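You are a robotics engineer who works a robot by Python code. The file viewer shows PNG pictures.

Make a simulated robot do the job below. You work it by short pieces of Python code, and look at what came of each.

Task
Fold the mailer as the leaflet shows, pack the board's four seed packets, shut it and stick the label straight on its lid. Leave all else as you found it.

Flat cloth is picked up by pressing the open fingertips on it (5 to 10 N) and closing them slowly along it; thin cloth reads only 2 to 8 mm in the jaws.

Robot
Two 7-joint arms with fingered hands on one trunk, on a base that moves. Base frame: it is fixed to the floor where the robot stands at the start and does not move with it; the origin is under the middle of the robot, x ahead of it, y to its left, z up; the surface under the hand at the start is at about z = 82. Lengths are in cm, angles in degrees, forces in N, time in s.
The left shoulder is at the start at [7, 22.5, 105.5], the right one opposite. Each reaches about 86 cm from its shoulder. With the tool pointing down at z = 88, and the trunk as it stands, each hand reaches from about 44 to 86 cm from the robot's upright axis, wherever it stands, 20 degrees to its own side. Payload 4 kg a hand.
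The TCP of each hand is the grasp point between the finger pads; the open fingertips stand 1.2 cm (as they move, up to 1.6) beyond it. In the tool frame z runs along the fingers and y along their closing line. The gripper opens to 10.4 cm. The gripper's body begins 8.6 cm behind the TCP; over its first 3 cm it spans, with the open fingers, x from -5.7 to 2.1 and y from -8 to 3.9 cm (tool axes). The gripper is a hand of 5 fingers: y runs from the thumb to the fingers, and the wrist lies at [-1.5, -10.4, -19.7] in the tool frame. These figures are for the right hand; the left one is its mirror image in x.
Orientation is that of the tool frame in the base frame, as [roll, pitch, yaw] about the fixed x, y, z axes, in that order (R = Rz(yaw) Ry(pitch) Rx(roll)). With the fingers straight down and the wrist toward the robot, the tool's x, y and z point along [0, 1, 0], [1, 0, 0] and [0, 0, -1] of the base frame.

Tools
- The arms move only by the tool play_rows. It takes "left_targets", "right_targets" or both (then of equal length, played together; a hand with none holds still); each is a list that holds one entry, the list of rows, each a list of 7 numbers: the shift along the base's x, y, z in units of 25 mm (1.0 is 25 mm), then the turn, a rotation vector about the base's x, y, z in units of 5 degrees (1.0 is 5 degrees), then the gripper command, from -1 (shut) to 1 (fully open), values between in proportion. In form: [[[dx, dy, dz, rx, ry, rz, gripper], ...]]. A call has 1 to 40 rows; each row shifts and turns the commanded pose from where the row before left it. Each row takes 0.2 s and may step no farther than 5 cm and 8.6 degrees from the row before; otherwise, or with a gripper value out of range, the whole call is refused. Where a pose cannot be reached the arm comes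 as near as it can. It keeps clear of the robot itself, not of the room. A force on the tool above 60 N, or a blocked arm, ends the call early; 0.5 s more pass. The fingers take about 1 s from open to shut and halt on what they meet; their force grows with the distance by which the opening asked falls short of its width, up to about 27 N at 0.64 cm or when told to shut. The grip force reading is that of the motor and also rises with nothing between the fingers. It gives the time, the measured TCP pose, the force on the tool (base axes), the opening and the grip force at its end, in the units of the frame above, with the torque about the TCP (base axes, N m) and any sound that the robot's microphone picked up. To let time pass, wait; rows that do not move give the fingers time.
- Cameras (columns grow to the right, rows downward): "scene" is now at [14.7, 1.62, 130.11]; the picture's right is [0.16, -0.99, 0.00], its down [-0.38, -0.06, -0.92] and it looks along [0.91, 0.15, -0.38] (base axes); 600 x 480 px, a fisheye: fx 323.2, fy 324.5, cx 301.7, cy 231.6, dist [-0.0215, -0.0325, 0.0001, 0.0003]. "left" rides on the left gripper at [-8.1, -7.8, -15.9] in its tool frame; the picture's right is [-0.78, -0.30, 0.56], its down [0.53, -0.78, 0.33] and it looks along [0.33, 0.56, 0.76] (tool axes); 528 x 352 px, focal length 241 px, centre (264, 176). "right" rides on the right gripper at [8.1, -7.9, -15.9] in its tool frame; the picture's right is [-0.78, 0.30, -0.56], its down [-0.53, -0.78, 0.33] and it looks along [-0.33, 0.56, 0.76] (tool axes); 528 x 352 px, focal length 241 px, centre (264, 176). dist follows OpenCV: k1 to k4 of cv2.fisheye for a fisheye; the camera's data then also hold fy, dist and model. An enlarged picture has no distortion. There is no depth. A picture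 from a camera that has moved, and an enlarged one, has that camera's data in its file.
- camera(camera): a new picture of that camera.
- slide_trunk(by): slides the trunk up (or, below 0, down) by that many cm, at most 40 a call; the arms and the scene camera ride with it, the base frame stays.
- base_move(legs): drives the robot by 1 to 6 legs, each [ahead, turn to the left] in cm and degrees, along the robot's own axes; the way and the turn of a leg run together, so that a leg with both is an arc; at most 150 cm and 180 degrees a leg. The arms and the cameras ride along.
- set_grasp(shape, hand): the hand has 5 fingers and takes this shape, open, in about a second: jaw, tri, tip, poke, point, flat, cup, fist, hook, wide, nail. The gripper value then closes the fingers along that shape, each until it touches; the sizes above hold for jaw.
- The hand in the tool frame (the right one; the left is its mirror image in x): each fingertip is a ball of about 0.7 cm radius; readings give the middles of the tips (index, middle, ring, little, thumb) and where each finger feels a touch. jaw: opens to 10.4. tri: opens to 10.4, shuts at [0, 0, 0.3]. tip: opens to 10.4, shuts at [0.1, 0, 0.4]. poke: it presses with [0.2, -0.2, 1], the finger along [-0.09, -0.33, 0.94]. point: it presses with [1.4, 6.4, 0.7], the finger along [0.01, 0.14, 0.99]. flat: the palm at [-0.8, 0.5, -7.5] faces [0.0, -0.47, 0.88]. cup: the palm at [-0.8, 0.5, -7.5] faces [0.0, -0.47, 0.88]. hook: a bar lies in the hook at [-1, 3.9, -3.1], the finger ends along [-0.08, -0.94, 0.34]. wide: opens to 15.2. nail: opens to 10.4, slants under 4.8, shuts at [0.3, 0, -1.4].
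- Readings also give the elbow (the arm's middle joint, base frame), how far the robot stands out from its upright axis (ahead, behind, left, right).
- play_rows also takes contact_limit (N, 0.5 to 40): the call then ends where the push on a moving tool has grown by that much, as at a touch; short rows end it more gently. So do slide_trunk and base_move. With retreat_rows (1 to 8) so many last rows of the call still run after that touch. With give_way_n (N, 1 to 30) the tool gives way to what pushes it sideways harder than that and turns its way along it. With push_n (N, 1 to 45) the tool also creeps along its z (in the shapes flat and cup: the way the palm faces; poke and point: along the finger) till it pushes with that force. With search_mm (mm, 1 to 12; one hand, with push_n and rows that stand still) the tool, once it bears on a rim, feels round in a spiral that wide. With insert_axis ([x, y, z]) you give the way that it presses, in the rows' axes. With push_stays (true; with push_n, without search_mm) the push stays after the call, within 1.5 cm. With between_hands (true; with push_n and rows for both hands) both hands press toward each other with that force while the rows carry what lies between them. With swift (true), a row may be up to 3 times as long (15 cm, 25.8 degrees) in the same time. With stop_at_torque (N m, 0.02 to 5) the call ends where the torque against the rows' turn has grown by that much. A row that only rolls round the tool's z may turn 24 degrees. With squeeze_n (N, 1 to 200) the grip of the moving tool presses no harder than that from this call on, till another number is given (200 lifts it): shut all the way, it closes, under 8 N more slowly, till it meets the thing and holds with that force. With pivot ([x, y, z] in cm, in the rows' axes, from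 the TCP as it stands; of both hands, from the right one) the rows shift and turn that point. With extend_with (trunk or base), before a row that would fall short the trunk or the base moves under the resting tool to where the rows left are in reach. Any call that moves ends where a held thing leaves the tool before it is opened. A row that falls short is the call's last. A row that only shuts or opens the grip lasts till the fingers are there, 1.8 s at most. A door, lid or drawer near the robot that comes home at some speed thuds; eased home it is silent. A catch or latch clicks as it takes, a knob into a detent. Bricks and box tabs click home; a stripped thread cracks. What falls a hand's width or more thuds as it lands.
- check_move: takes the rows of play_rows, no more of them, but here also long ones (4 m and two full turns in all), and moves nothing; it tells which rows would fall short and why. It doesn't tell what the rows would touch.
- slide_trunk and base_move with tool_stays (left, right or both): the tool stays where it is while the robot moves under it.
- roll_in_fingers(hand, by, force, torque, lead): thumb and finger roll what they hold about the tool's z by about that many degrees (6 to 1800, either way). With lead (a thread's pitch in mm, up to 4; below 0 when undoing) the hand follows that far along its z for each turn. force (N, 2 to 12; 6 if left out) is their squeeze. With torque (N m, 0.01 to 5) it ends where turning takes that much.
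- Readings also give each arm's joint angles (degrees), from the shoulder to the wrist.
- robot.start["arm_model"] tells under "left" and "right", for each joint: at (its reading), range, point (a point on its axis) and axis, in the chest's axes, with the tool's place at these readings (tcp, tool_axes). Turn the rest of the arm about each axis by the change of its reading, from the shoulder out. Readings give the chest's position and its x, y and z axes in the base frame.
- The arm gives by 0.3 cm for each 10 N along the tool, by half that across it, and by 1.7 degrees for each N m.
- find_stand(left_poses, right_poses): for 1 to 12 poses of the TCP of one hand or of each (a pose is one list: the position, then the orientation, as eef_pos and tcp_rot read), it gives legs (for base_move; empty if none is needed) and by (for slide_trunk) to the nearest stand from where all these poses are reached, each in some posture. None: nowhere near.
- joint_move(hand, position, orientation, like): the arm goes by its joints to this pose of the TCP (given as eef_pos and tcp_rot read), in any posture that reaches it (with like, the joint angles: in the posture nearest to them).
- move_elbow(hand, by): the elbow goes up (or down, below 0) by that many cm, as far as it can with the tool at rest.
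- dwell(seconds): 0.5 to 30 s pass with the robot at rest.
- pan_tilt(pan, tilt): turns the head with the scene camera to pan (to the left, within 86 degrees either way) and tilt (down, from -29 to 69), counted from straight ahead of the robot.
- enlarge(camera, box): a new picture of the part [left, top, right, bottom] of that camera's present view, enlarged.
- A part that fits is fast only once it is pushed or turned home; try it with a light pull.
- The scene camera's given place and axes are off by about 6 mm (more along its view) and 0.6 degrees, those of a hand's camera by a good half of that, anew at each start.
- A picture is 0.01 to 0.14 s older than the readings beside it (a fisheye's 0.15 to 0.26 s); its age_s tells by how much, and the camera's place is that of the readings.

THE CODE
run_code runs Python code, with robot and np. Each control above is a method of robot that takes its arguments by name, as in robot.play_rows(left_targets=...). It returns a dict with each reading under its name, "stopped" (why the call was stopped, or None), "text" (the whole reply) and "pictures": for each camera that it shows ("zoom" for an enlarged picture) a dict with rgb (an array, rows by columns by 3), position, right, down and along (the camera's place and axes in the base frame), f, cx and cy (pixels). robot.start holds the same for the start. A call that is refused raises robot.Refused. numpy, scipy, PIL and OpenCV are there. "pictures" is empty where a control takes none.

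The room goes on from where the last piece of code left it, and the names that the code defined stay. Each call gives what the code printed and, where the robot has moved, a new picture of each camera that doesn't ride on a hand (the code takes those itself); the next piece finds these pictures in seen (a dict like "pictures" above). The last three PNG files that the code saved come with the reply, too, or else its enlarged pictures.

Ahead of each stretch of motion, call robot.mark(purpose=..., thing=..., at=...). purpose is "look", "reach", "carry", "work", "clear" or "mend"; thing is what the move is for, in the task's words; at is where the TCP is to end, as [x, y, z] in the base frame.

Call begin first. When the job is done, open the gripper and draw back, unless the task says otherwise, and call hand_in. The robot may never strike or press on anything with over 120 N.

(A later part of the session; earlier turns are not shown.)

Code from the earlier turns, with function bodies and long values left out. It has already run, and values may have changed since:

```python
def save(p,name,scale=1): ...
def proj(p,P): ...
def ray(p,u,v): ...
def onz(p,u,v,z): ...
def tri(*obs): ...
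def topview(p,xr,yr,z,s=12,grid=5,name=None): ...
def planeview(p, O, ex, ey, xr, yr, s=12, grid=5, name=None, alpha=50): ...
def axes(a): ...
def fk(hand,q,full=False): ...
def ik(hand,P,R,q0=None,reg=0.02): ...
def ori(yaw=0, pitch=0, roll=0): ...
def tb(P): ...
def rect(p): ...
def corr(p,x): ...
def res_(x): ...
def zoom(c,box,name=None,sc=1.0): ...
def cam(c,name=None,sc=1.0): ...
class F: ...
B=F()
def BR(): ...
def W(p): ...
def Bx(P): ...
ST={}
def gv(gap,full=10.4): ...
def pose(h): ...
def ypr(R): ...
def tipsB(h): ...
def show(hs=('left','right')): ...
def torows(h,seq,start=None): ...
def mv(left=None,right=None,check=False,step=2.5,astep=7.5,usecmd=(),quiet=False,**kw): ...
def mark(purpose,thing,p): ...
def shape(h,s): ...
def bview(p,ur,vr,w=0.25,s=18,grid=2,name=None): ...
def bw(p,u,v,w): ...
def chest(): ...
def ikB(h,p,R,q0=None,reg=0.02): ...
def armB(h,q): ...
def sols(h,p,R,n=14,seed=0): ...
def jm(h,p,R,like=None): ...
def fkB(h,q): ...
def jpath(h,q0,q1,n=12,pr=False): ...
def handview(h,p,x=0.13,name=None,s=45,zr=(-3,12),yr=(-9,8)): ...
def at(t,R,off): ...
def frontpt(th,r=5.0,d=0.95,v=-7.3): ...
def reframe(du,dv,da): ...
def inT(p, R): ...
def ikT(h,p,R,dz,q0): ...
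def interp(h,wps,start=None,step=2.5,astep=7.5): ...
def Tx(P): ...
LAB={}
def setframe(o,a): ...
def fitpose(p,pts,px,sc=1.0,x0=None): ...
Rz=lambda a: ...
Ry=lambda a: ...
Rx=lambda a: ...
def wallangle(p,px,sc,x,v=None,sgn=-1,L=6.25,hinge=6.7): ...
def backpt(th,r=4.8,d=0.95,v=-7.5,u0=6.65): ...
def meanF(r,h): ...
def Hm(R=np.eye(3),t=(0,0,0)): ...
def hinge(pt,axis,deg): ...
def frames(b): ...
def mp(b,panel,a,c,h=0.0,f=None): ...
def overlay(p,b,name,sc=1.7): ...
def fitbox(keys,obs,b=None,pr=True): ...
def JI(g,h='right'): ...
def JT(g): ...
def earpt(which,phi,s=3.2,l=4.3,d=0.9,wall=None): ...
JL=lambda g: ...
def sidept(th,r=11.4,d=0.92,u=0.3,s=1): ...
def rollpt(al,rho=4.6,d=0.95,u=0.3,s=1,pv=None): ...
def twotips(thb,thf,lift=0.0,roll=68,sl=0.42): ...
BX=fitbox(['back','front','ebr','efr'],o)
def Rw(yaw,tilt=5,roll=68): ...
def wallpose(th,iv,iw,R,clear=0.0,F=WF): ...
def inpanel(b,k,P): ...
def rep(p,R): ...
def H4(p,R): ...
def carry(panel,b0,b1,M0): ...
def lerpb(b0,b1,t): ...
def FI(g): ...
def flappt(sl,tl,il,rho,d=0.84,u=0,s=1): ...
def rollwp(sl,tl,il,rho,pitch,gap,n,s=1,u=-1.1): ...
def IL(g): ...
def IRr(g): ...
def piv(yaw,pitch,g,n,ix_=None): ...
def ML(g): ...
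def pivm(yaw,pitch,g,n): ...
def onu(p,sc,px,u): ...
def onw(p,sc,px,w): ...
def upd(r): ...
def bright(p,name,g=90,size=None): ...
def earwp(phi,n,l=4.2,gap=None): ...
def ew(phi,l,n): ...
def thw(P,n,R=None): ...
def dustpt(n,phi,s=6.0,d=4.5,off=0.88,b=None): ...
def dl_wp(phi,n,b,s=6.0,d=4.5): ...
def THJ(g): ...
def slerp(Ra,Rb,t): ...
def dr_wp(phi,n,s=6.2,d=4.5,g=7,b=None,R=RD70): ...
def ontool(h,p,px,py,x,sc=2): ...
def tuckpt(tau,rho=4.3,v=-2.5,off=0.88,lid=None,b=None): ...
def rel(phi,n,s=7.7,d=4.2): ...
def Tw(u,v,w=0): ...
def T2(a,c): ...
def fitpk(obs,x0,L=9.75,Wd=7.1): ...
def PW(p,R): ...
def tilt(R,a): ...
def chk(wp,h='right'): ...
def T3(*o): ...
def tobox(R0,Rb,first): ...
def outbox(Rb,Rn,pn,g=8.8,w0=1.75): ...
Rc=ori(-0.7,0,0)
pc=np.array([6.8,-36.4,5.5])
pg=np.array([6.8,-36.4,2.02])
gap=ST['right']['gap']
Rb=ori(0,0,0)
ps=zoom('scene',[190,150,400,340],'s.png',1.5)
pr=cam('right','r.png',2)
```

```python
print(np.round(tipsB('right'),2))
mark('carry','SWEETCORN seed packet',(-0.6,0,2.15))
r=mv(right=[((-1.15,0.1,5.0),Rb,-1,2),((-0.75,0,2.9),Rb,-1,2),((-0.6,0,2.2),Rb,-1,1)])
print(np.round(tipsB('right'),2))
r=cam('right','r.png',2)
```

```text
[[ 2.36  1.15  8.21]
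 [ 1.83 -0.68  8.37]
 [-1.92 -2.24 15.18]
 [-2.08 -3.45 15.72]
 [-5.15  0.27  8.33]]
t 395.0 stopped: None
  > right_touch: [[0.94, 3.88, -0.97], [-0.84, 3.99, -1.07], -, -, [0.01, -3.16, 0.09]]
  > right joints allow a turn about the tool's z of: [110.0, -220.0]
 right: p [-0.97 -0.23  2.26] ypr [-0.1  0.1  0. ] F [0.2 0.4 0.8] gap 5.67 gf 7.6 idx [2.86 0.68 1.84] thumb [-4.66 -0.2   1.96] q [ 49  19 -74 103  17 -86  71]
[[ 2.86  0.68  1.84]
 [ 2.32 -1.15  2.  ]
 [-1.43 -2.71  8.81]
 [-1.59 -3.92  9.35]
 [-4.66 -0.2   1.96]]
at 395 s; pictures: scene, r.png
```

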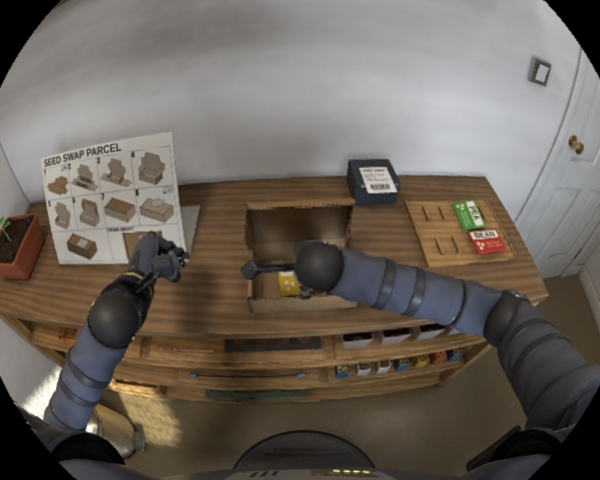

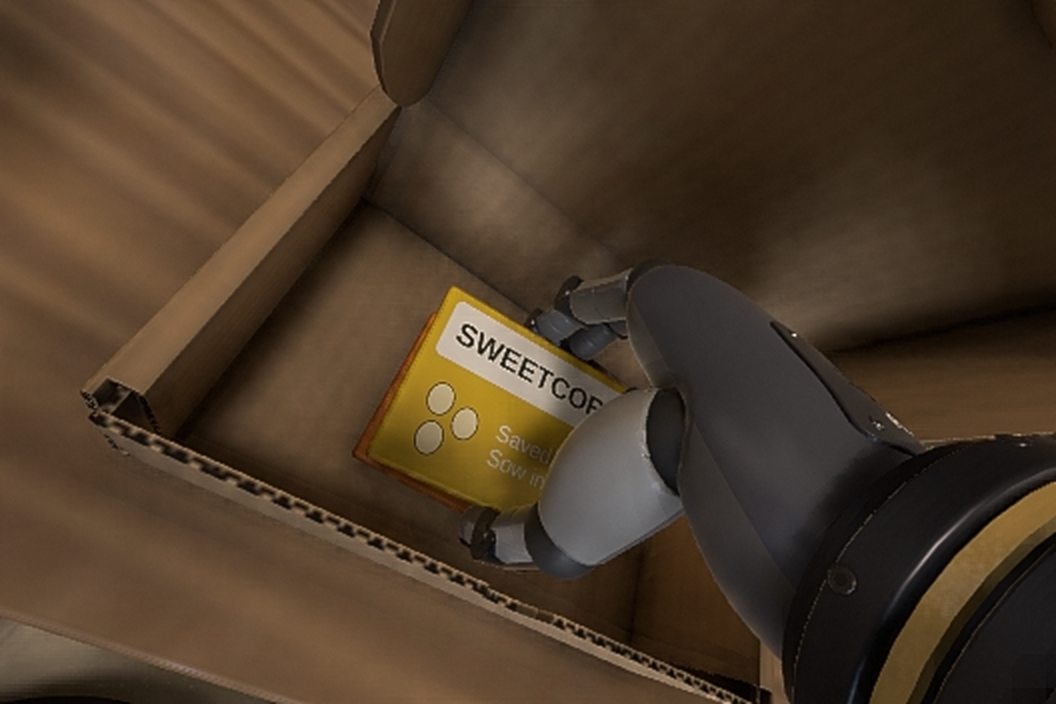

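```python
mark('clear','SWEETCORN seed packet',(-0.35,0,2.2))
r=mv(right=[((-0.55,-0.2,2.2),Rb,gv(7.9),2),((-0.4,-0.2,2.2),Rb,gv(7.9),1)])
print(np.round(tipsB('right'),2))
r=cam('right','r.png',2)
s=zoom('scene',[420,170,540,290],'s.png',1.6)
```

```text
t 396.1 stopped: None
  > right joints allow a turn about the tool's z of: [50.0, -220.0]
 right: p [-0.37 -0.31  2.31] ypr [-0.1  0.1  0. ] F [ 1.1 -0.6 -0.8] gap 7.49 gf 0.1 idx [4.38 0.53 1.99] thumb [-4.99 -0.26  1.99] q [ 49  19 -74 102  17 -85  70]
[[ 4.38  0.53  1.99]
 [ 3.91 -1.05  2.03]
 [-0.96 -2.74  8.6 ]
 [-1.06 -3.96  9.23]
 [-4.99 -0.26  1.99]]
at 396 s; pictures: scene, r.png, s.png
```

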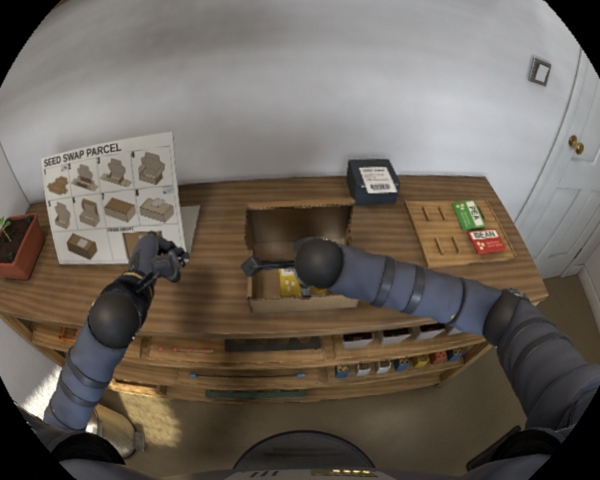

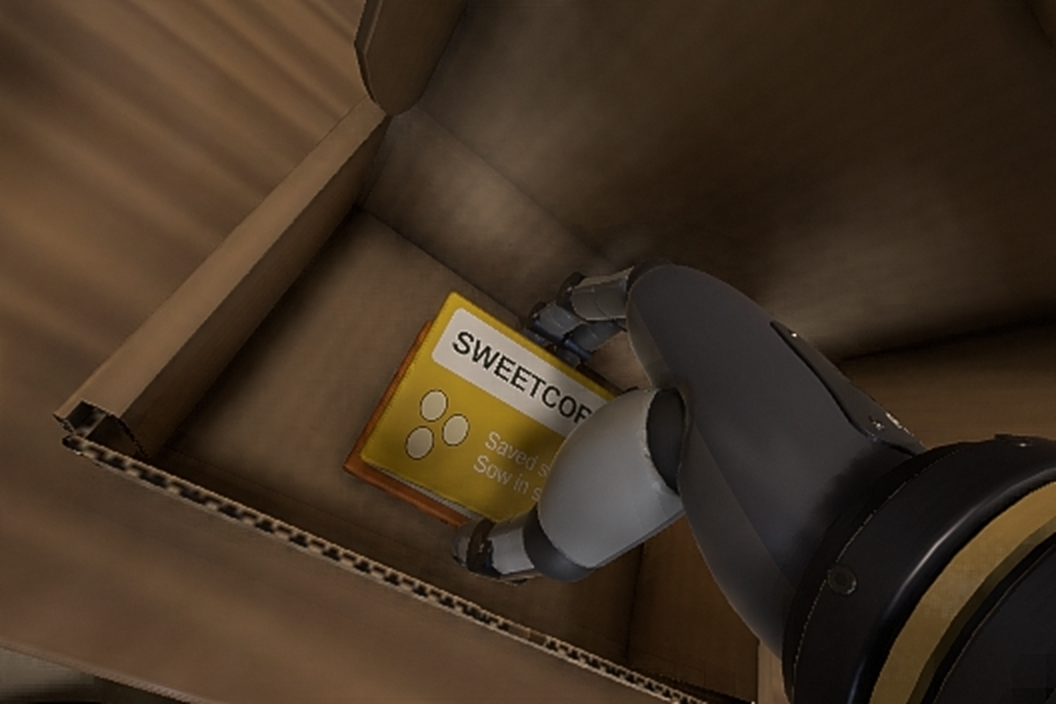

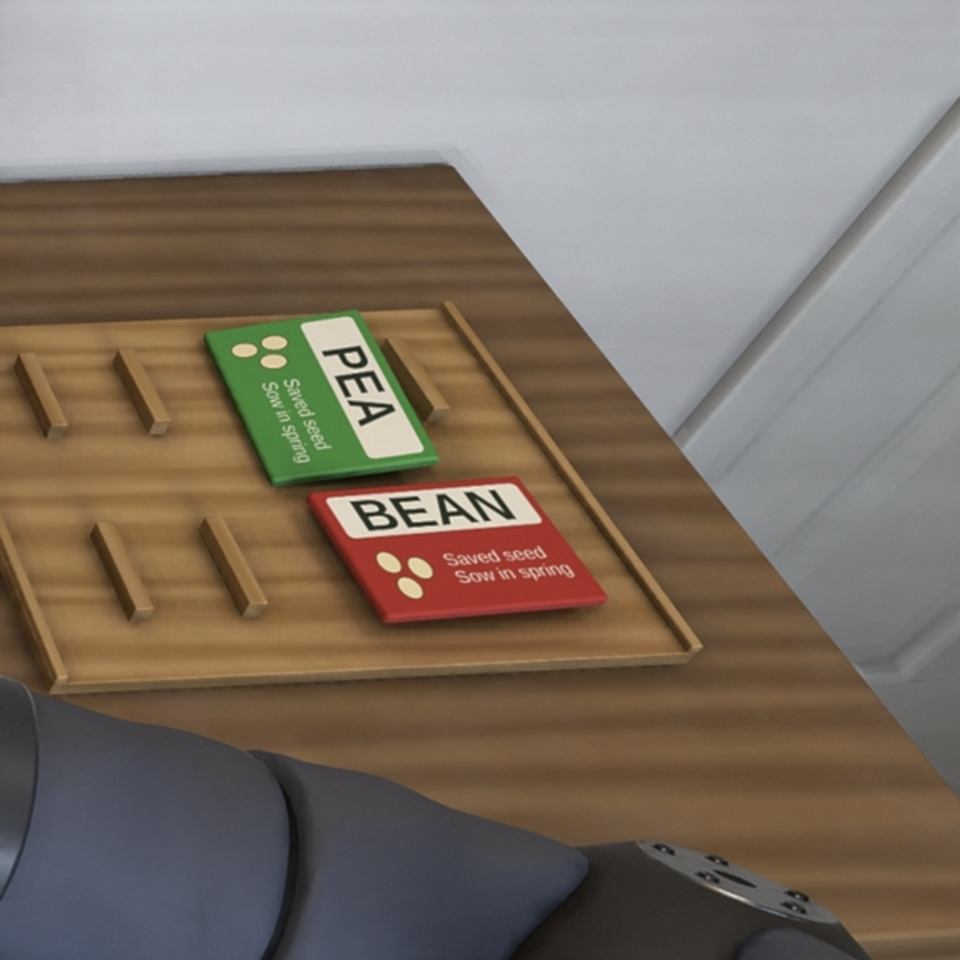

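```python
Rpea=tilt(ori(-94,10,0),10)
print(np.round(Rpea,2))
pp=np.array([16.15,-46.5,1.95])
hov=pp-Rpea[:,2]*6.5
print(hov)
wp=[((-0.4,-0.2,4.0),Rb,gv(7.6),1),((-1.1,0,5.7),Rb,gv(6.8),1),((-1.9,-0.4,8.7),Rb,gv(6.2),1),((-6,-3.2,9.6),Rb,gv(6.2),2),((-7.5,-11,9.8),slerp(Rb,Rpea,0.1),gv(6.2),3),((-4,-22,9.7),slerp(Rb,Rpea,0.42),gv(7),5),(hov,Rpea,gv(8.8),8)]
chk(wp); chk(wp+[(pp,Rpea,gv(8.8),3)])
print(Bx(np.array([LAB[k] for k in ('nl','nr','fr','fl')])) if True else 0)
```

```text
[[ 0.98 -0.07  0.16]
 [-0.04 -0.98 -0.18]
 [ 0.17  0.17 -0.97]]
[ 15.10157522 -45.3124072    8.25400102]
21 every row is in reach
24 every row is in reach
[[ 19.87453414 -16.93099874   7.00510973]
 [ 19.92964809 -24.60157186   7.16605269]
 [ 29.87040828 -24.31924199   7.42563683]
 [ 29.72721255 -16.74667245   7.36361278]]
at 396 s; pictures: scene
```

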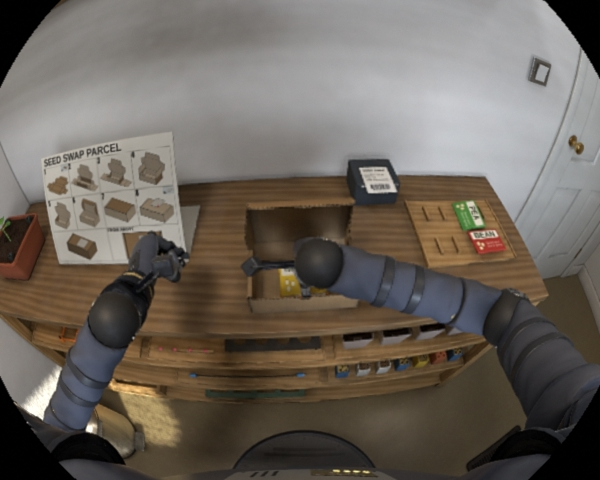

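```python
mark('reach','PEA seed packet',pp)
r=mv(right=wp)
r1=cam('right','r.png',2)
s=zoom('scene',[220,180,380,340],'s.png',1.4)
```

```text
t 400.9 stopped: None
  > right joints allow a turn about the tool's z of: [20.0, -150.0]
 right: p [ 15.13 -45.06   8.42] ypr [-92.4   9.6   9.8] F [ 0.1  0.1 -0.2] gap 8.91 gf 0.0 idx [ 15.76 -50.13   9.05] thumb [ 15.51 -40.05   7.32] q [ 62  26 -52  49   8 -92 105]
at 401 s; pictures: scene, r.png, s.png
```

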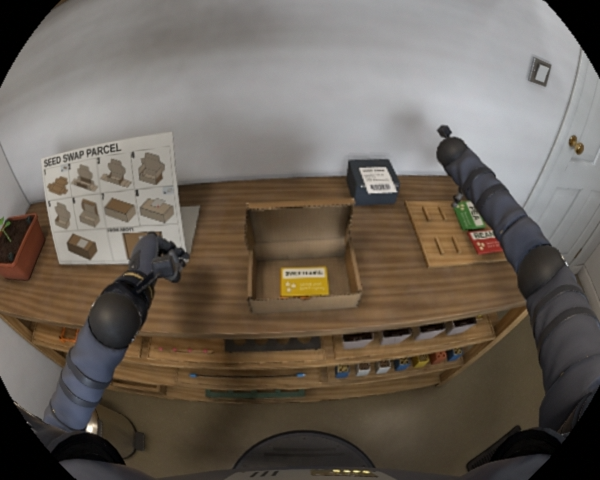

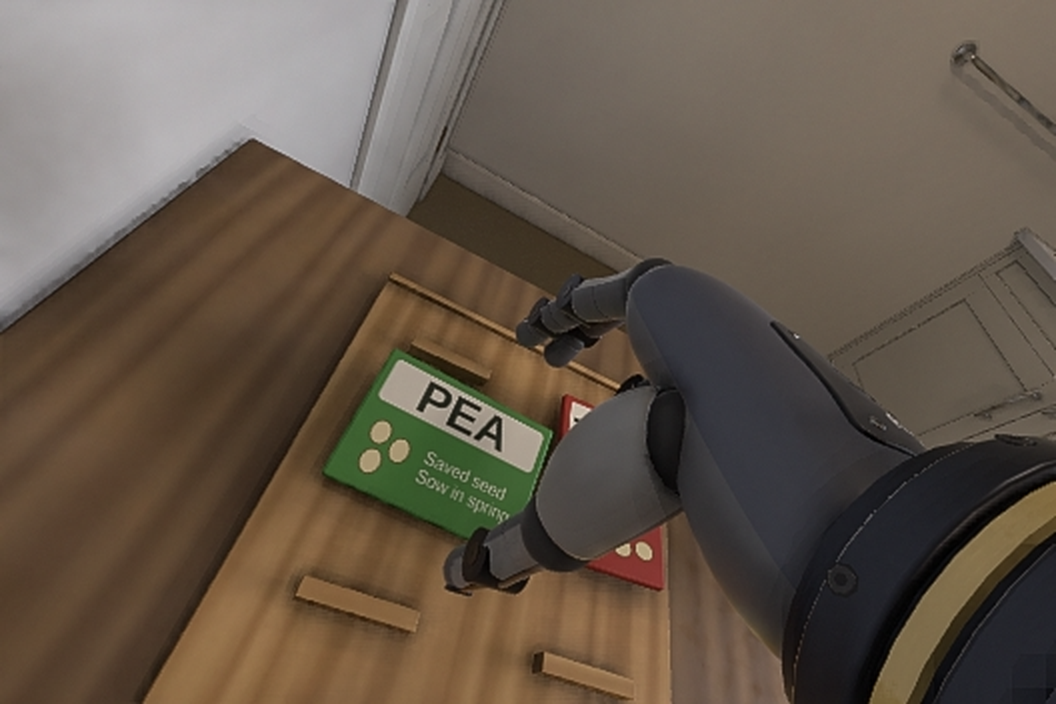

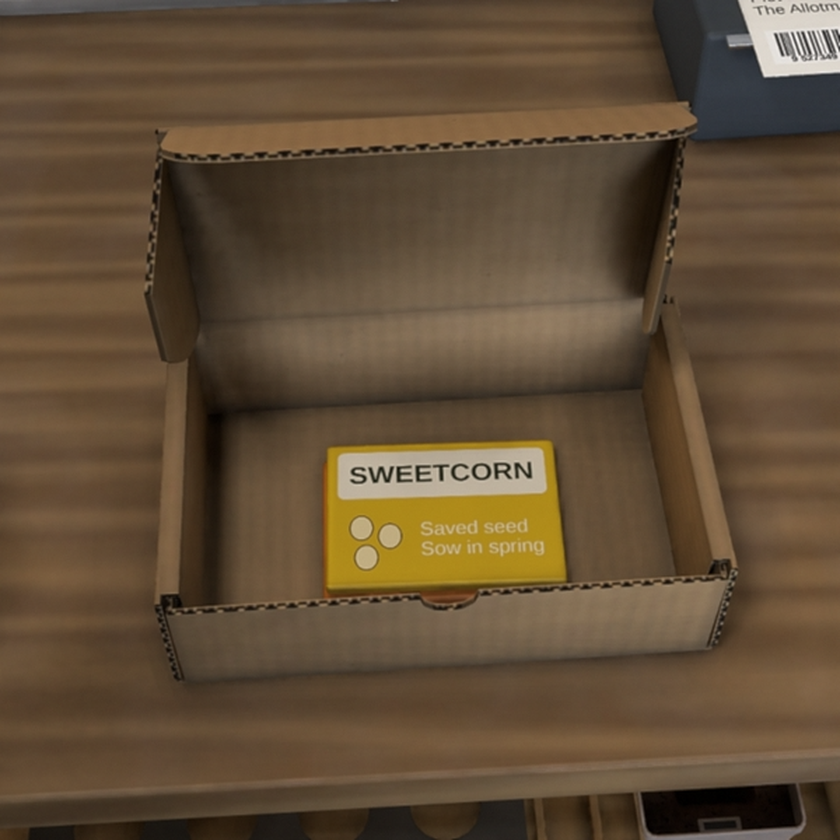

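```python
s2=zoom('scene',[420,170,540,290],'s.png',1.6)
print(s2['position'],s['position'])
z=zoom('right',[150,150,310,300],'z.png',1.6)
obs=[(r1,2,(1,-1),(395,350),0),(r1,2,(1,1),(323,471),0),(r1,2,(-1,-1),(553,431),0),(s2,1.6,(1,1),(205,333),0),(s2,1.6,(1,-1),(357,311),0),(s2,1.6,(-1,-1),(438,459),0),(s2,1.6,(-1,1),(272,479),0)]
x=fitpk(obs,np.array([16.15,-46.5,1.9,-4,0,-12]),L=7.1,Wd=9.75)
x1=fitpk(obs[:3],np.array([16.15,-46.5,1.9,-4,0,-12]),L=7.1,Wd=9.75)
for px in [(416,339),(490,372),(303,577),(419,612)]:
    print(np.round(Bx(onz(r1,px[0]/2,px[1]/2,82+1.5)),2))
for px in [(323,477),(400,515)]:
    print('bot',np.round(Bx(onz(r1,px[0]/2,px[1]/2,82+.55)),2))
```

```text
[ 22.58287352  36.28889355 140.77210304] [ 22.58287352  36.28889355 140.77210304]
[ 16.43 -46.55   2.01  -4.43  -0.76 -12.38] [0.02 0.21 0.16 0.07 0.13 0.1  0.04]
[ 16.41 -46.47   2.57  -4.15   0.34  -5.34] [0.02 0.02 0.01]
[ 20.2  -52.77   1.5 ]
[ 15.39 -52.83   1.5 ]
[ 20.43 -39.34   1.5 ]
[ 15.52 -39.37   1.5 ]
bot [ 21.45 -43.71   0.55]
bot [ 17.49 -43.26   0.55]
at 401 s; pictures: s.png, z.png
```

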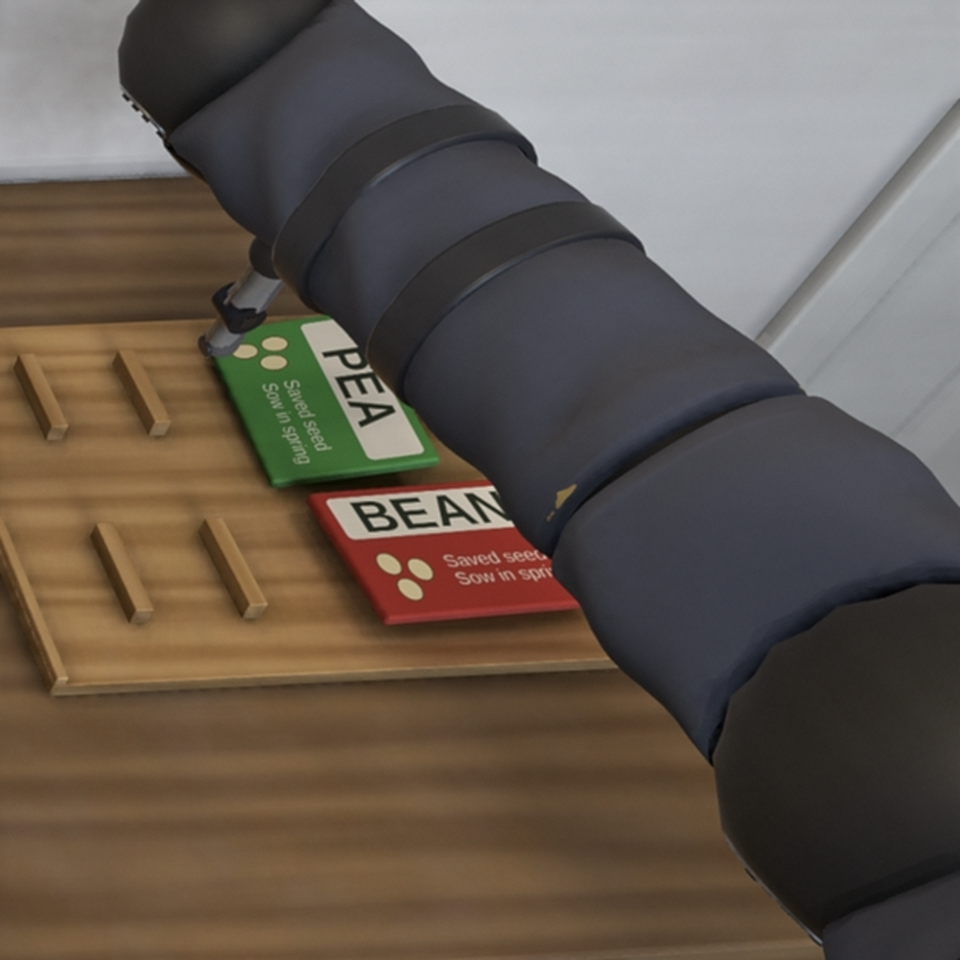

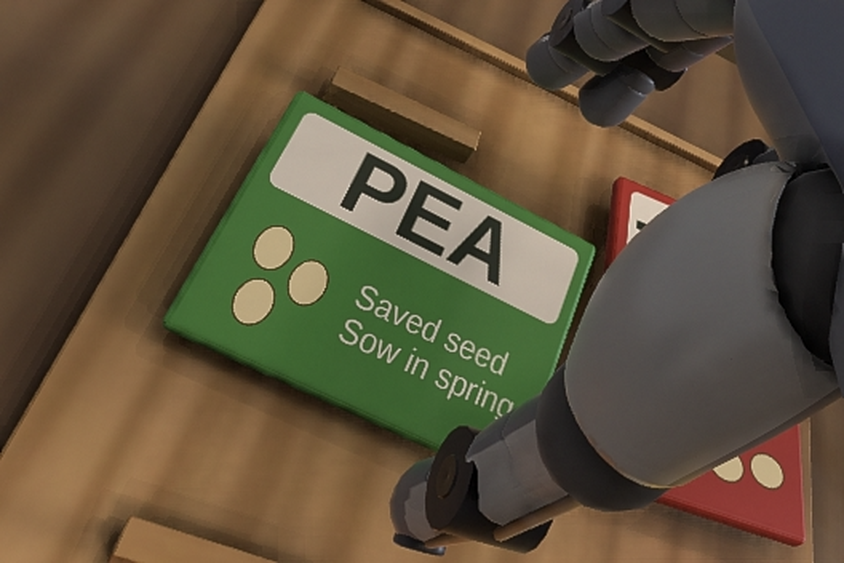

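```python
Rpea=tilt(ori(-94.4,7,0),9)
TO=np.array([0,-4.95,0.29])
def peap(wth):
    p=at((16.4,-46.55,0),Rpea,(0,0,0.3)); p[2]+=wth-(p+Rpea@TO)[2]; return p
print(peap(1.25))
chk([(peap(4),Rpea,gv(8.5),2),(peap(1.1),Rpea,gv(8.5),2)])
r=mv(right=[(peap(4.0)+[-0.3,0.2,0],Rpea,gv(8.5),2),(peap(1.9),Rpea,gv(8.5),2)])
print(np.round(tipsB('right'),2))
z=zoom('right',[160,130,340,330],'z.png',1.6)
```

```text
[ 16.35597835 -46.5103953    2.13754787]
4 every row is in reach
t 402.6 stopped: None
  > right joints allow a turn about the tool's z of: [0.0, -90.0]
 right: p [ 16.09 -46.74   2.65] ypr [-93.3   7.2   9. ] F [ 0.   0.6 -0.2] gap 8.4 gf 0.2 idx [ 16.7  -51.66   3.03] thumb [ 16.55 -41.89   1.75] q [ 64  19 -51  27   8 -78 105]
[[ 16.7  -51.66   3.03]
 [ 15.01 -51.71   2.67]
 [ 12.86 -45.15   7.63]
 [ 11.79 -44.91   8.11]
 [ 16.55 -41.89   1.75]]
at 403 s; pictures: scene, z.png
```

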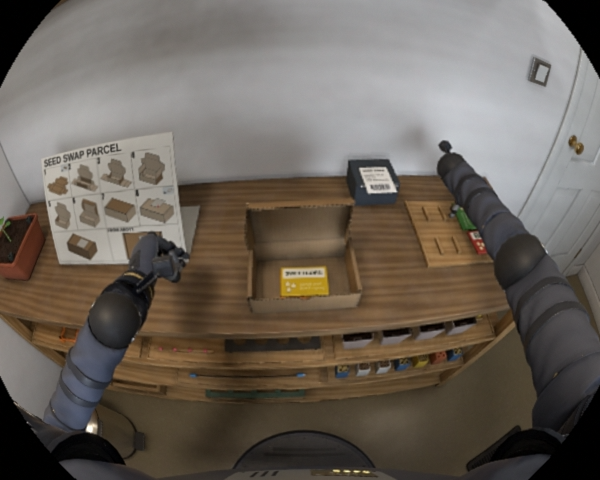

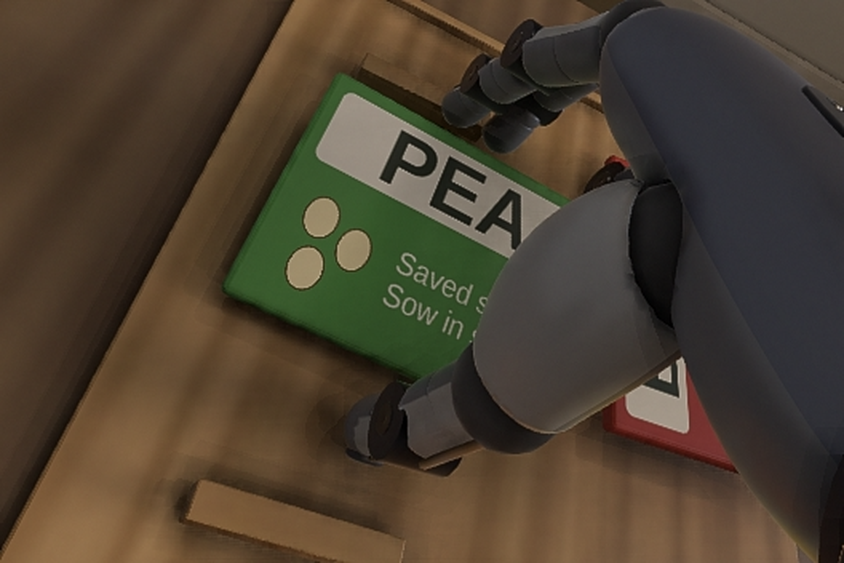

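```python
r=mv(right=[(peap(1.05)+[-0.05,0,0],Rpea,gv(8.5),3)],contact_limit=2.5)
print(np.round(tipsB('right'),2))
z=zoom('right',[160,130,340,330],'z.png',1.6)
```

```text
t 403.6 stopped: stopped in row 2 (right hand): the force on the tool changed by as much as was asked; the commanded pose now lies on the row's line, as far along as the tool got
  > right_touch: [-, -, -, -, [-0.6, -5.63, 1.02]]
  > right joints allow a turn about the tool's z of: [0.0, -90.0]
  > stopped in row 2 (right hand): the force on the tool changed by as much as was asked; the commanded pose now lies on the row's line, as far along as the tool got
 right: p [ 16.25 -46.56   2.45] ypr [-93.2   7.3   9.1] F [ 0.3 -0.2  0.5] gap 8.39 gf 0.1 idx [ 16.87 -51.47   2.84] thumb [ 16.65 -41.57   1.53] q [ 64  19 -51  26   8 -78 105]
[[ 16.87 -51.47   2.84]
 [ 15.18 -51.53   2.47]
 [ 13.01 -44.97   7.42]
 [ 11.94 -44.73   7.9 ]
 [ 16.65 -41.57   1.53]]
at 404 s; pictures: scene, z.png
```

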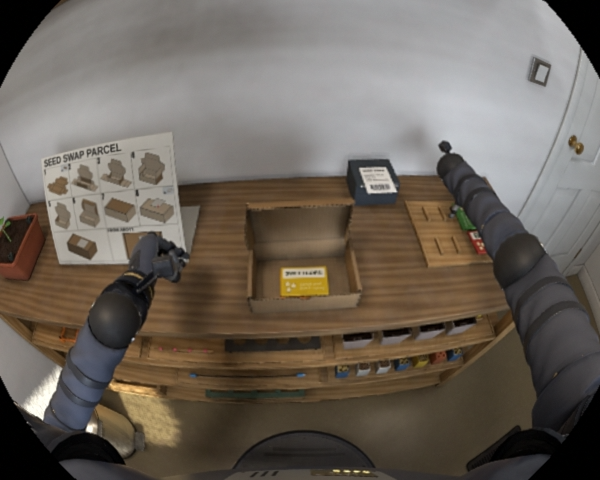

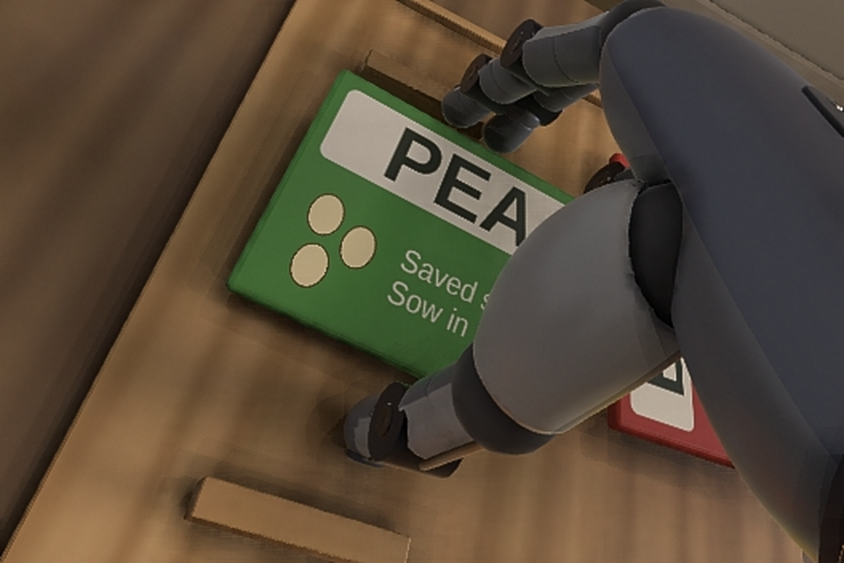

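```python
s2=zoom('scene',[420,170,540,290],'s.png',1.6)
for px in [(18,356),(32,354),(50,428),(66,426),(116,352),(131,350),(152,424),(169,422),(386,341),(400,339),(432,410),(448,407)]:
    print(px,np.round(Bx(onz(s2,px[0]/1.6,px[1]/1.6,82+1.55)),2))
p0,R0=pose('right')
for t in (9,12,15,18):
    R1=tilt(ori(-94.4,9,0),t); R2=tilt(ori(-94.4,0,0),t)
    chk([(p0+[0,-4,0.25],R1,gv(8.5),3),((16.3,-49.7,2.2),R2,gv(8.5),3)])
print(ST['last']['text'])
```

```text
(18, 356) [ 20.28 -33.4    1.55]
(32, 354) [ 20.37 -34.13   1.55]
(50, 428) [ 15.36 -33.32   1.55]
(66, 426) [ 15.44 -34.12   1.55]
(116, 352) [ 20.25 -38.31   1.55]
(131, 350) [ 20.34 -39.11   1.55]
(152, 424) [ 15.31 -38.23   1.55]
(169, 422) [ 15.38 -39.09   1.55]
(386, 341) [ 20.16 -51.96   1.55]
(400, 339) [ 20.26 -52.72   1.55]
(432, 410) [ 15.37 -51.91   1.55]
(448, 407) [ 15.51 -52.77   1.55]
6 every row is in reach
6 every row is in reach
6 every row is in reach
6 every row is in reach
t: 403.6
left_eef_pos: [61.95, 43.83, 96.04]
left_tcp_rot: [159.1, 34.1, 89.9]
left_ft_force: [-0.5, 0.1, 0.0]
left_torque: [0.01, 0.01, 0.0]
left_finger_gap: 0.02
left_grip_force: 0.1
left_shape: poke
left_fingertips: [[-0.22, 0.05, 0.34], [0.94, -0.29, -4.72], [2.51, -0.67, -5.47], [3.74, -0.85, -6.07], [-0.56, -0.26, -4.07]]
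left_joint angles: [-6.0, 37.8, -13.4, 139.2, -2.7, -66.4, 80.5]
left_elbow: [30.82, 78.08, 95.35]
right_eef_pos: [58.09, -27.1, 84.45]
right_tcp_rot: [172.7, -9.1, -21.4]
right_ft_force: [0.2, -0.3, 0.5]
right_torque: [0.06, 0.0, 0.0]
right_finger_gap: 8.39
right_grip_force: 0.1
right_shape: tri
right_fingertips: [[0.94, 4.86, 0.38], [-0.78, 5.0, 0.49], [-2.5, -0.71, -5.57], [-3.49, -0.81, -6.23], [-0.03, -5.08, 0.28]]
right_touch: [-, -, -, -, [-0.6, -5.63, 1.02]]
right_joint angles: [64.1, 18.6, -51.3, 25.9, 7.5, -77.5, 104.6]
right_elbow: [30.99, -1.67, 108.98]
right joints allow a turn about the tool's z of: [0.0, -90.0]
trunk travel left (down, up): [-71.2, 22.8]
robot x, y, heading: [9.1, 41.31, -21.8]
stands out: [72.7, 27.0, 49.9, 51.7]
chest position: [9.13, 41.04, 121.65]
chest axes: [[0.9269, -0.3753, 0.0], [0.3753, 0.9269, -0.0002], [0.0001, 0.0001, 1.0]]
head pan, tilt: [0.1, 48.0]
stopped in row 2 (right hand): the force on the tool changed by as much as was asked; the commanded pose now lies on the row's line, as far along as the tool got
at 404 s; pictures: scene, s.png
```

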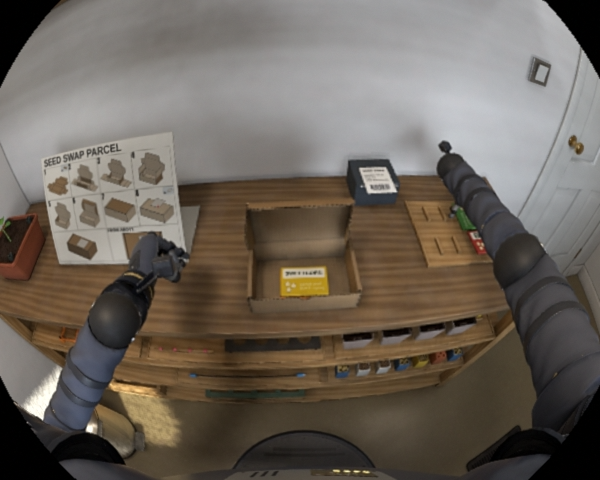

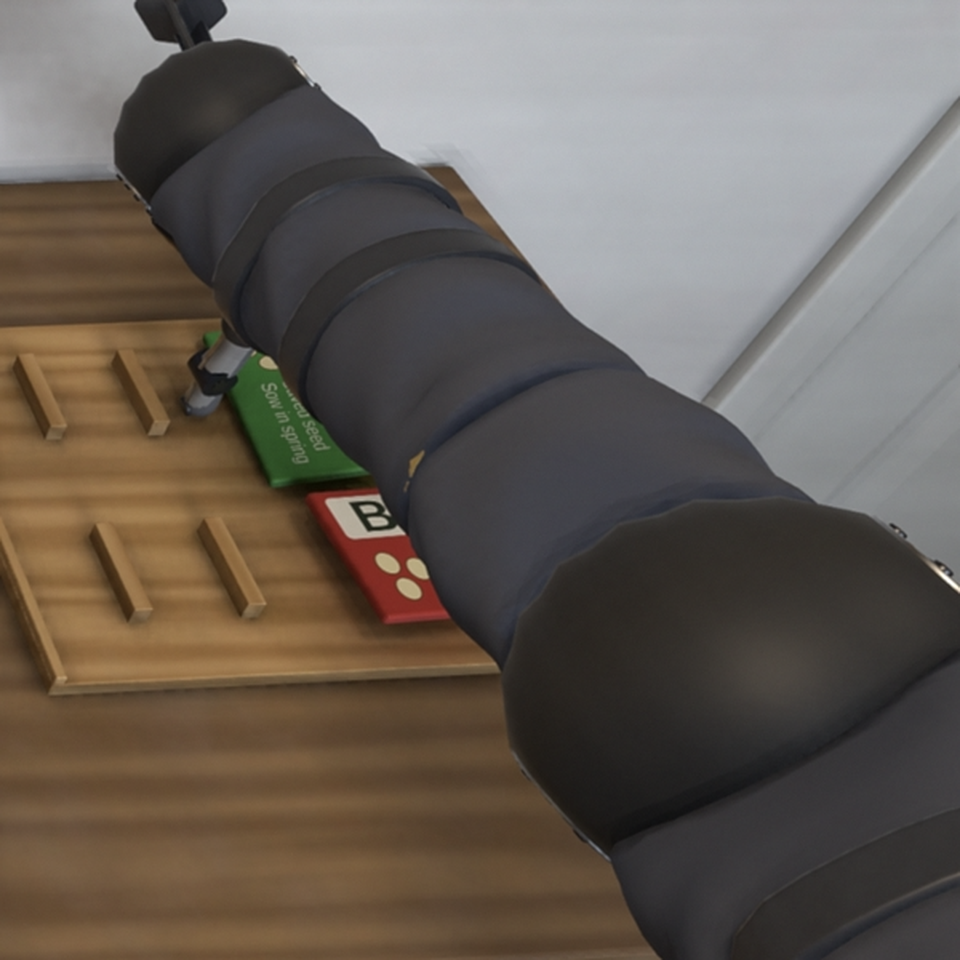

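```python
s0=dict(s2)
for px in [(444,304),(452,302),(690,650),(702,647)]: print(np.round(Bx(onz(s2,px[0]/1.6,px[1]/1.6,82+1.15)),2))
p0,R0=pose('right')
Rq=tilt(ori(-93,0,0),9)
mark('work','PEA seed packet',p0+[-0.2,-4.2,0.7])
r=mv(right=[(p0+[-0.15,-0.8,0.03],R0,gv(8.5),1),(p0+[-0.2,-2.1,0.05],R0,gv(8.5),3),(p0+[-0.2,-3.1,0.4],R0,gv(8.5),2),(p0+[-0.2,-4.15,0.62],R0,gv(8.5),2)])
print(np.round(tipsB('right'),2))
z=zoom('right',[160,130,340,330],'z.png',1.6)
s2=zoom('scene',[420,170,540,290],'s.png',1.6)
```

```text
[ 23.05 -56.58   1.15]
[ 23.17 -57.06   1.15]
[  1.21 -56.26   1.15]
[  1.33 -56.86   1.15]
t 406.8 stopped: None
  > right joints allow a turn about the tool's z of: [0.0, -90.0]
 right: p [ 16.26 -50.99   3.24] ypr [-93.2   7.3   9.1] F [0.4 0.5 0.7] gap 8.69 gf 0.1 idx [ 16.87 -55.91   3.63] thumb [ 16.65 -46.01   2.32] q [ 69  17 -56  12  12 -68 101]
[[ 16.87 -55.91   3.63]
 [ 15.18 -55.96   3.26]
 [ 13.01 -49.4    8.21]
 [ 11.95 -49.16   8.69]
 [ 16.65 -46.01   2.32]]
at 407 s; pictures: scene, z.png, s.png
```

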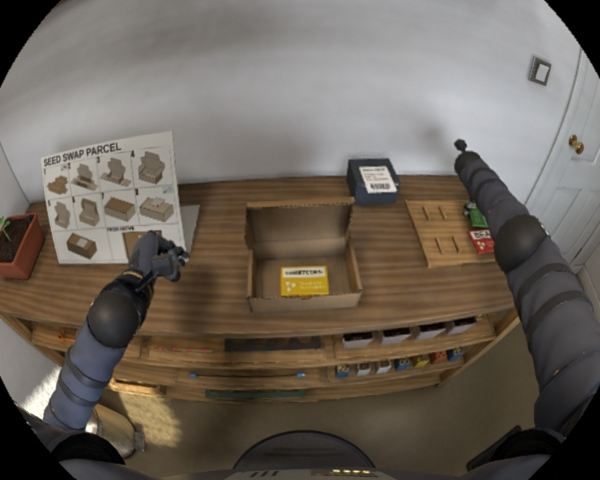

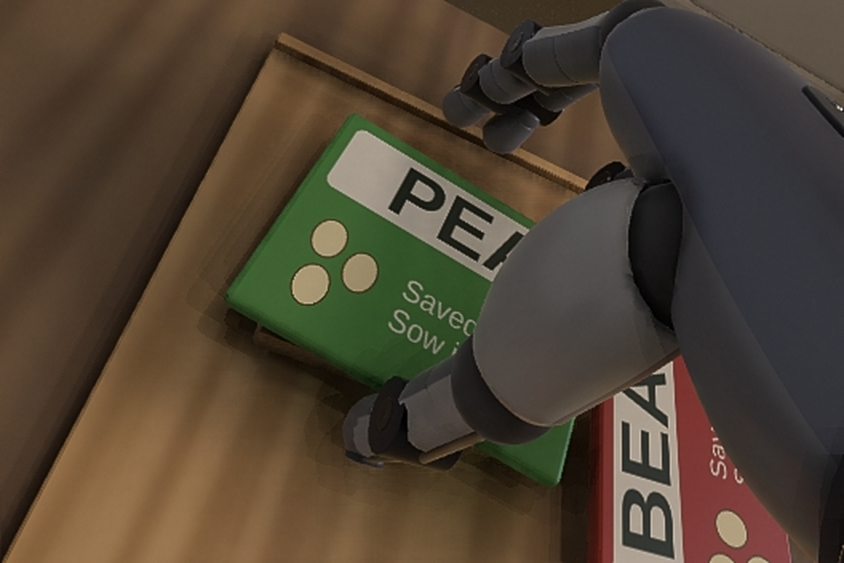

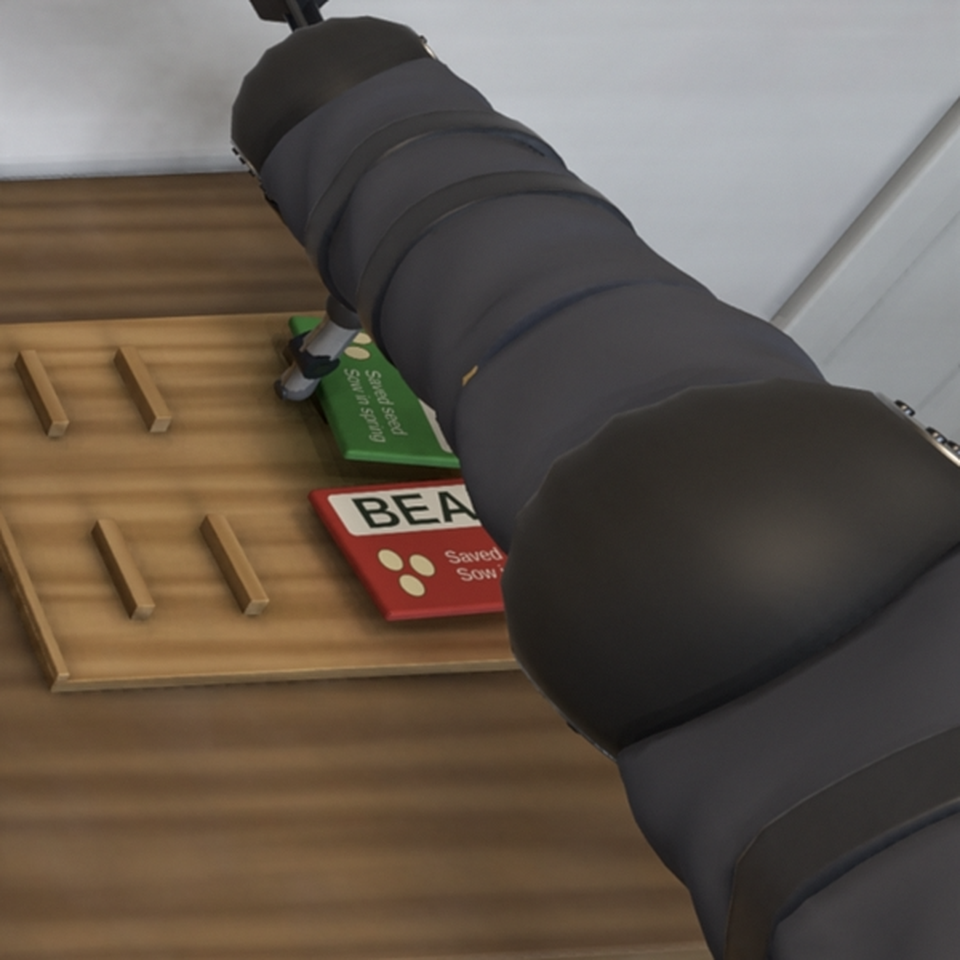

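```python
print(z['rgb'].shape)
zs=844/z['rgb'].shape[1]; print(zs)
obs=[(z,1.6,(1,-1),(352,115),0),(z,1.6,(1,1),(226,298),0),(z,1.6,(-1,1),(560,484),0),(s2,1.6,(1,1),(290,319),0),(s2,1.6,(-1,1),(345,456),0)]
x=fitpk(obs,np.array([16.4,-50,2,-4,0,0.]),L=7.1,Wd=9.75)
for px in [(352,115),(226,298),(560,484)]: print(np.round(Bx(onz(z,px[0]/1.6,px[1]/1.6,82+2.05)),2))
for t in (9,11,13):
    R2=tilt(ori(-96,0,0),t)
    chk([((16.2,-50.1,2.1),R2,gv(8.5),3)])
```

```text
(352, 528, 3)
1.5984848484848484
[ 16.07 -50.13   2.11 -10.45   2.67  -1.12] [0.03 0.15 0.23 0.08 0.18]
[ 20.26 -54.43   2.05]
[ 21.59 -47.55   2.05]
[ 11.57 -45.95   2.05]
3 every row is in reach
3 every row is in reach
3 every row is in reach
at 407 s; pictures: scene
```

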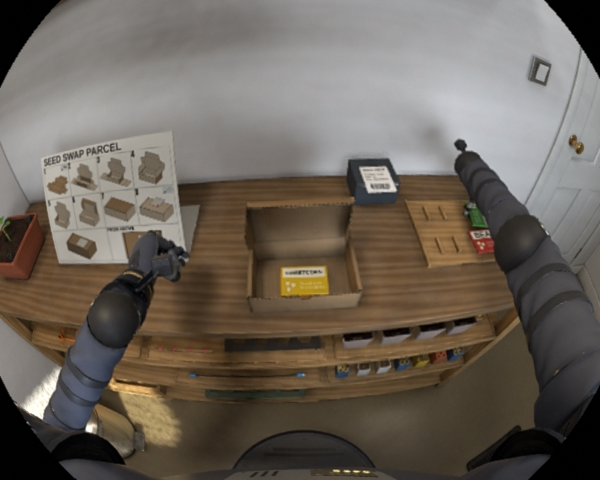

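```python
Rpea=tilt(ori(-99.5,2,0),11)
pp=at((16.0,-50.15,1.8),Rpea,(0,0,0.3)); print(pp)
mark('reach','PEA seed packet',pp)
r=mv(right=[(pp+[0,0,0.5],slerp(pose('right')[1],Rpea,0.6),gv(8.5),2),(pp,Rpea,gv(8.4),2)])
print(np.round(tipsB('right'),2))
z=zoom('right',[160,130,340,330],'z.png',1.6)
```

```text
[ 15.94523863 -50.13041569   2.09430876]
t 408.1 stopped: None
  > right_touch: [-, [-1.21, 4.87, 1.14], -, -, [-0.62, -5.4, 0.95]]
  > right joints allow a turn about the tool's z of: [0.0, -90.0]
 right: p [ 15.79 -49.83   2.04] ypr [-99.1   1.6  10.9] F [0.8 0.5 1. ] gap 8.39 gf 0.1 idx [ 16.01 -54.76   1.94] thumb [ 16.67 -45.03   1.57] q [ 69  17 -49  12  12 -70 103]
[[ 16.01 -54.76   1.94]
 [ 14.36 -54.41   1.66]
 [ 12.47 -48.42   7.02]
 [ 11.4  -48.13   7.47]
 [ 16.67 -45.03   1.57]]
at 408 s; pictures: scene, z.png
```

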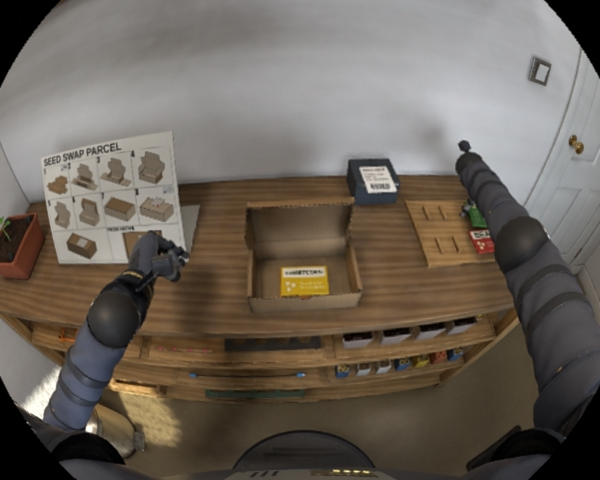

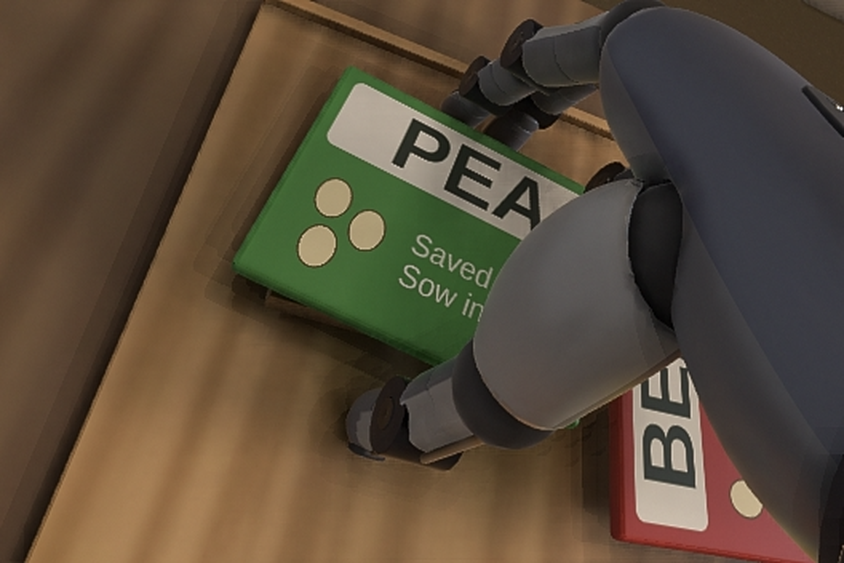

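```python
p0,R0=pose('right')
r=mv(right=[(p0+[0.1,-0.2,0.22],R0,gv(7.6),1),(p0+[0.1,-0.2,0.22],R0,-1,1)],squeeze_n=8)
print(np.round(tipsB('right'),2))
z=zoom('right',[160,130,340,330],'z.png',1.6)
```

```text
t 409.5 stopped: None
  > right_touch: [[0.93, 3.8, -0.24], [-0.78, 3.68, -0.79], -, -, [0.01, -3.34, -0.06]]
  > right joints allow a turn about the tool's z of: [0.0, -90.0]
 right: p [ 15.89 -50.13   2.33] ypr [-99.    1.9  10.9] F [0.4 0.3 0.2] gap 6.61 gf 7.8 idx [ 16.18 -54.32   2.29] thumb [ 16.58 -46.32   1.78] q [ 70  16 -49   9  12 -68 103]
[[ 16.18 -54.32   2.29]
 [ 14.47 -53.44   1.95]
 [ 12.54 -48.67   7.77]
 [ 11.33 -48.45   8.19]
 [ 16.58 -46.32   1.78]]
at 409 s; pictures: scene, z.png
```

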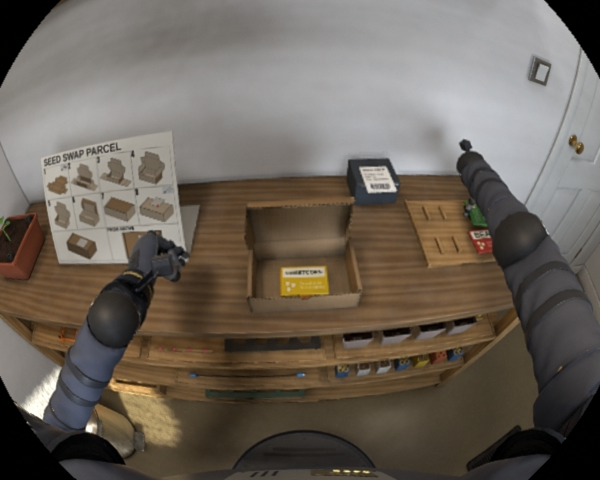

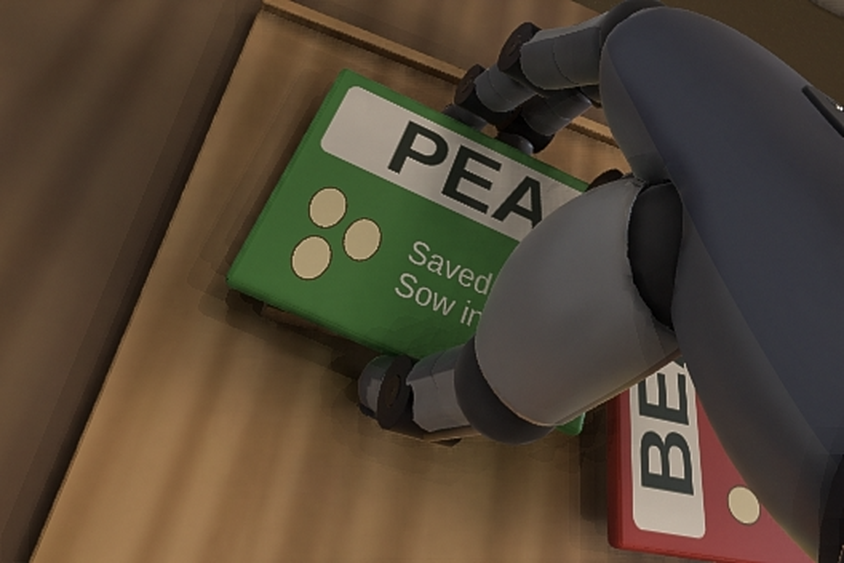

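```python
p0,R0=pose('right')
Rb8=tilt(Rb,8)
mark('carry','PEA seed packet',(-0.6,0.4,2.8))
wp=[(p0+[-0.2,0.15,1.5],R0,-1,2),((14.0,-48,6.5),slerp(R0,Rb8,0.04),-1,3),((7.5,-38,9.3),slerp(R0,Rb8,0.3),-1,5),((0.5,-28,9.8),slerp(R0,Rb8,0.58),-1,4),((-5.5,-19,10),slerp(R0,Rb8,0.84),-1,4),((-8,-10,10),Rb8,-1,3),((-6,-2.2,9.6),Rb8,-1,3),((-1.7,0.4,8.8),Rb8,-1,2)]
chk(wp)
r=mv(right=wp)
r=cam('right','r.png',2)
```

```text
26 every row is in reach
t 415.2 stopped: None
  > right_touch: [[0.88, 3.85, -0.37], -, -, -, [0.08, -3.38, -0.15]]
  > right joints allow a turn about the tool's z of: [100.0, -230.0]
 right: p [-1.56  0.39  8.75] ypr [-0.  -0.2  8. ] F [ 0.1 -1.1  0.3] gap 6.02 gf 7.7 idx [2.36 1.26 8.45] thumb [-5.28  0.44  8.48] q [ 51  22 -68 111  24 -88  72]
at 415 s; pictures: scene, r.png
```

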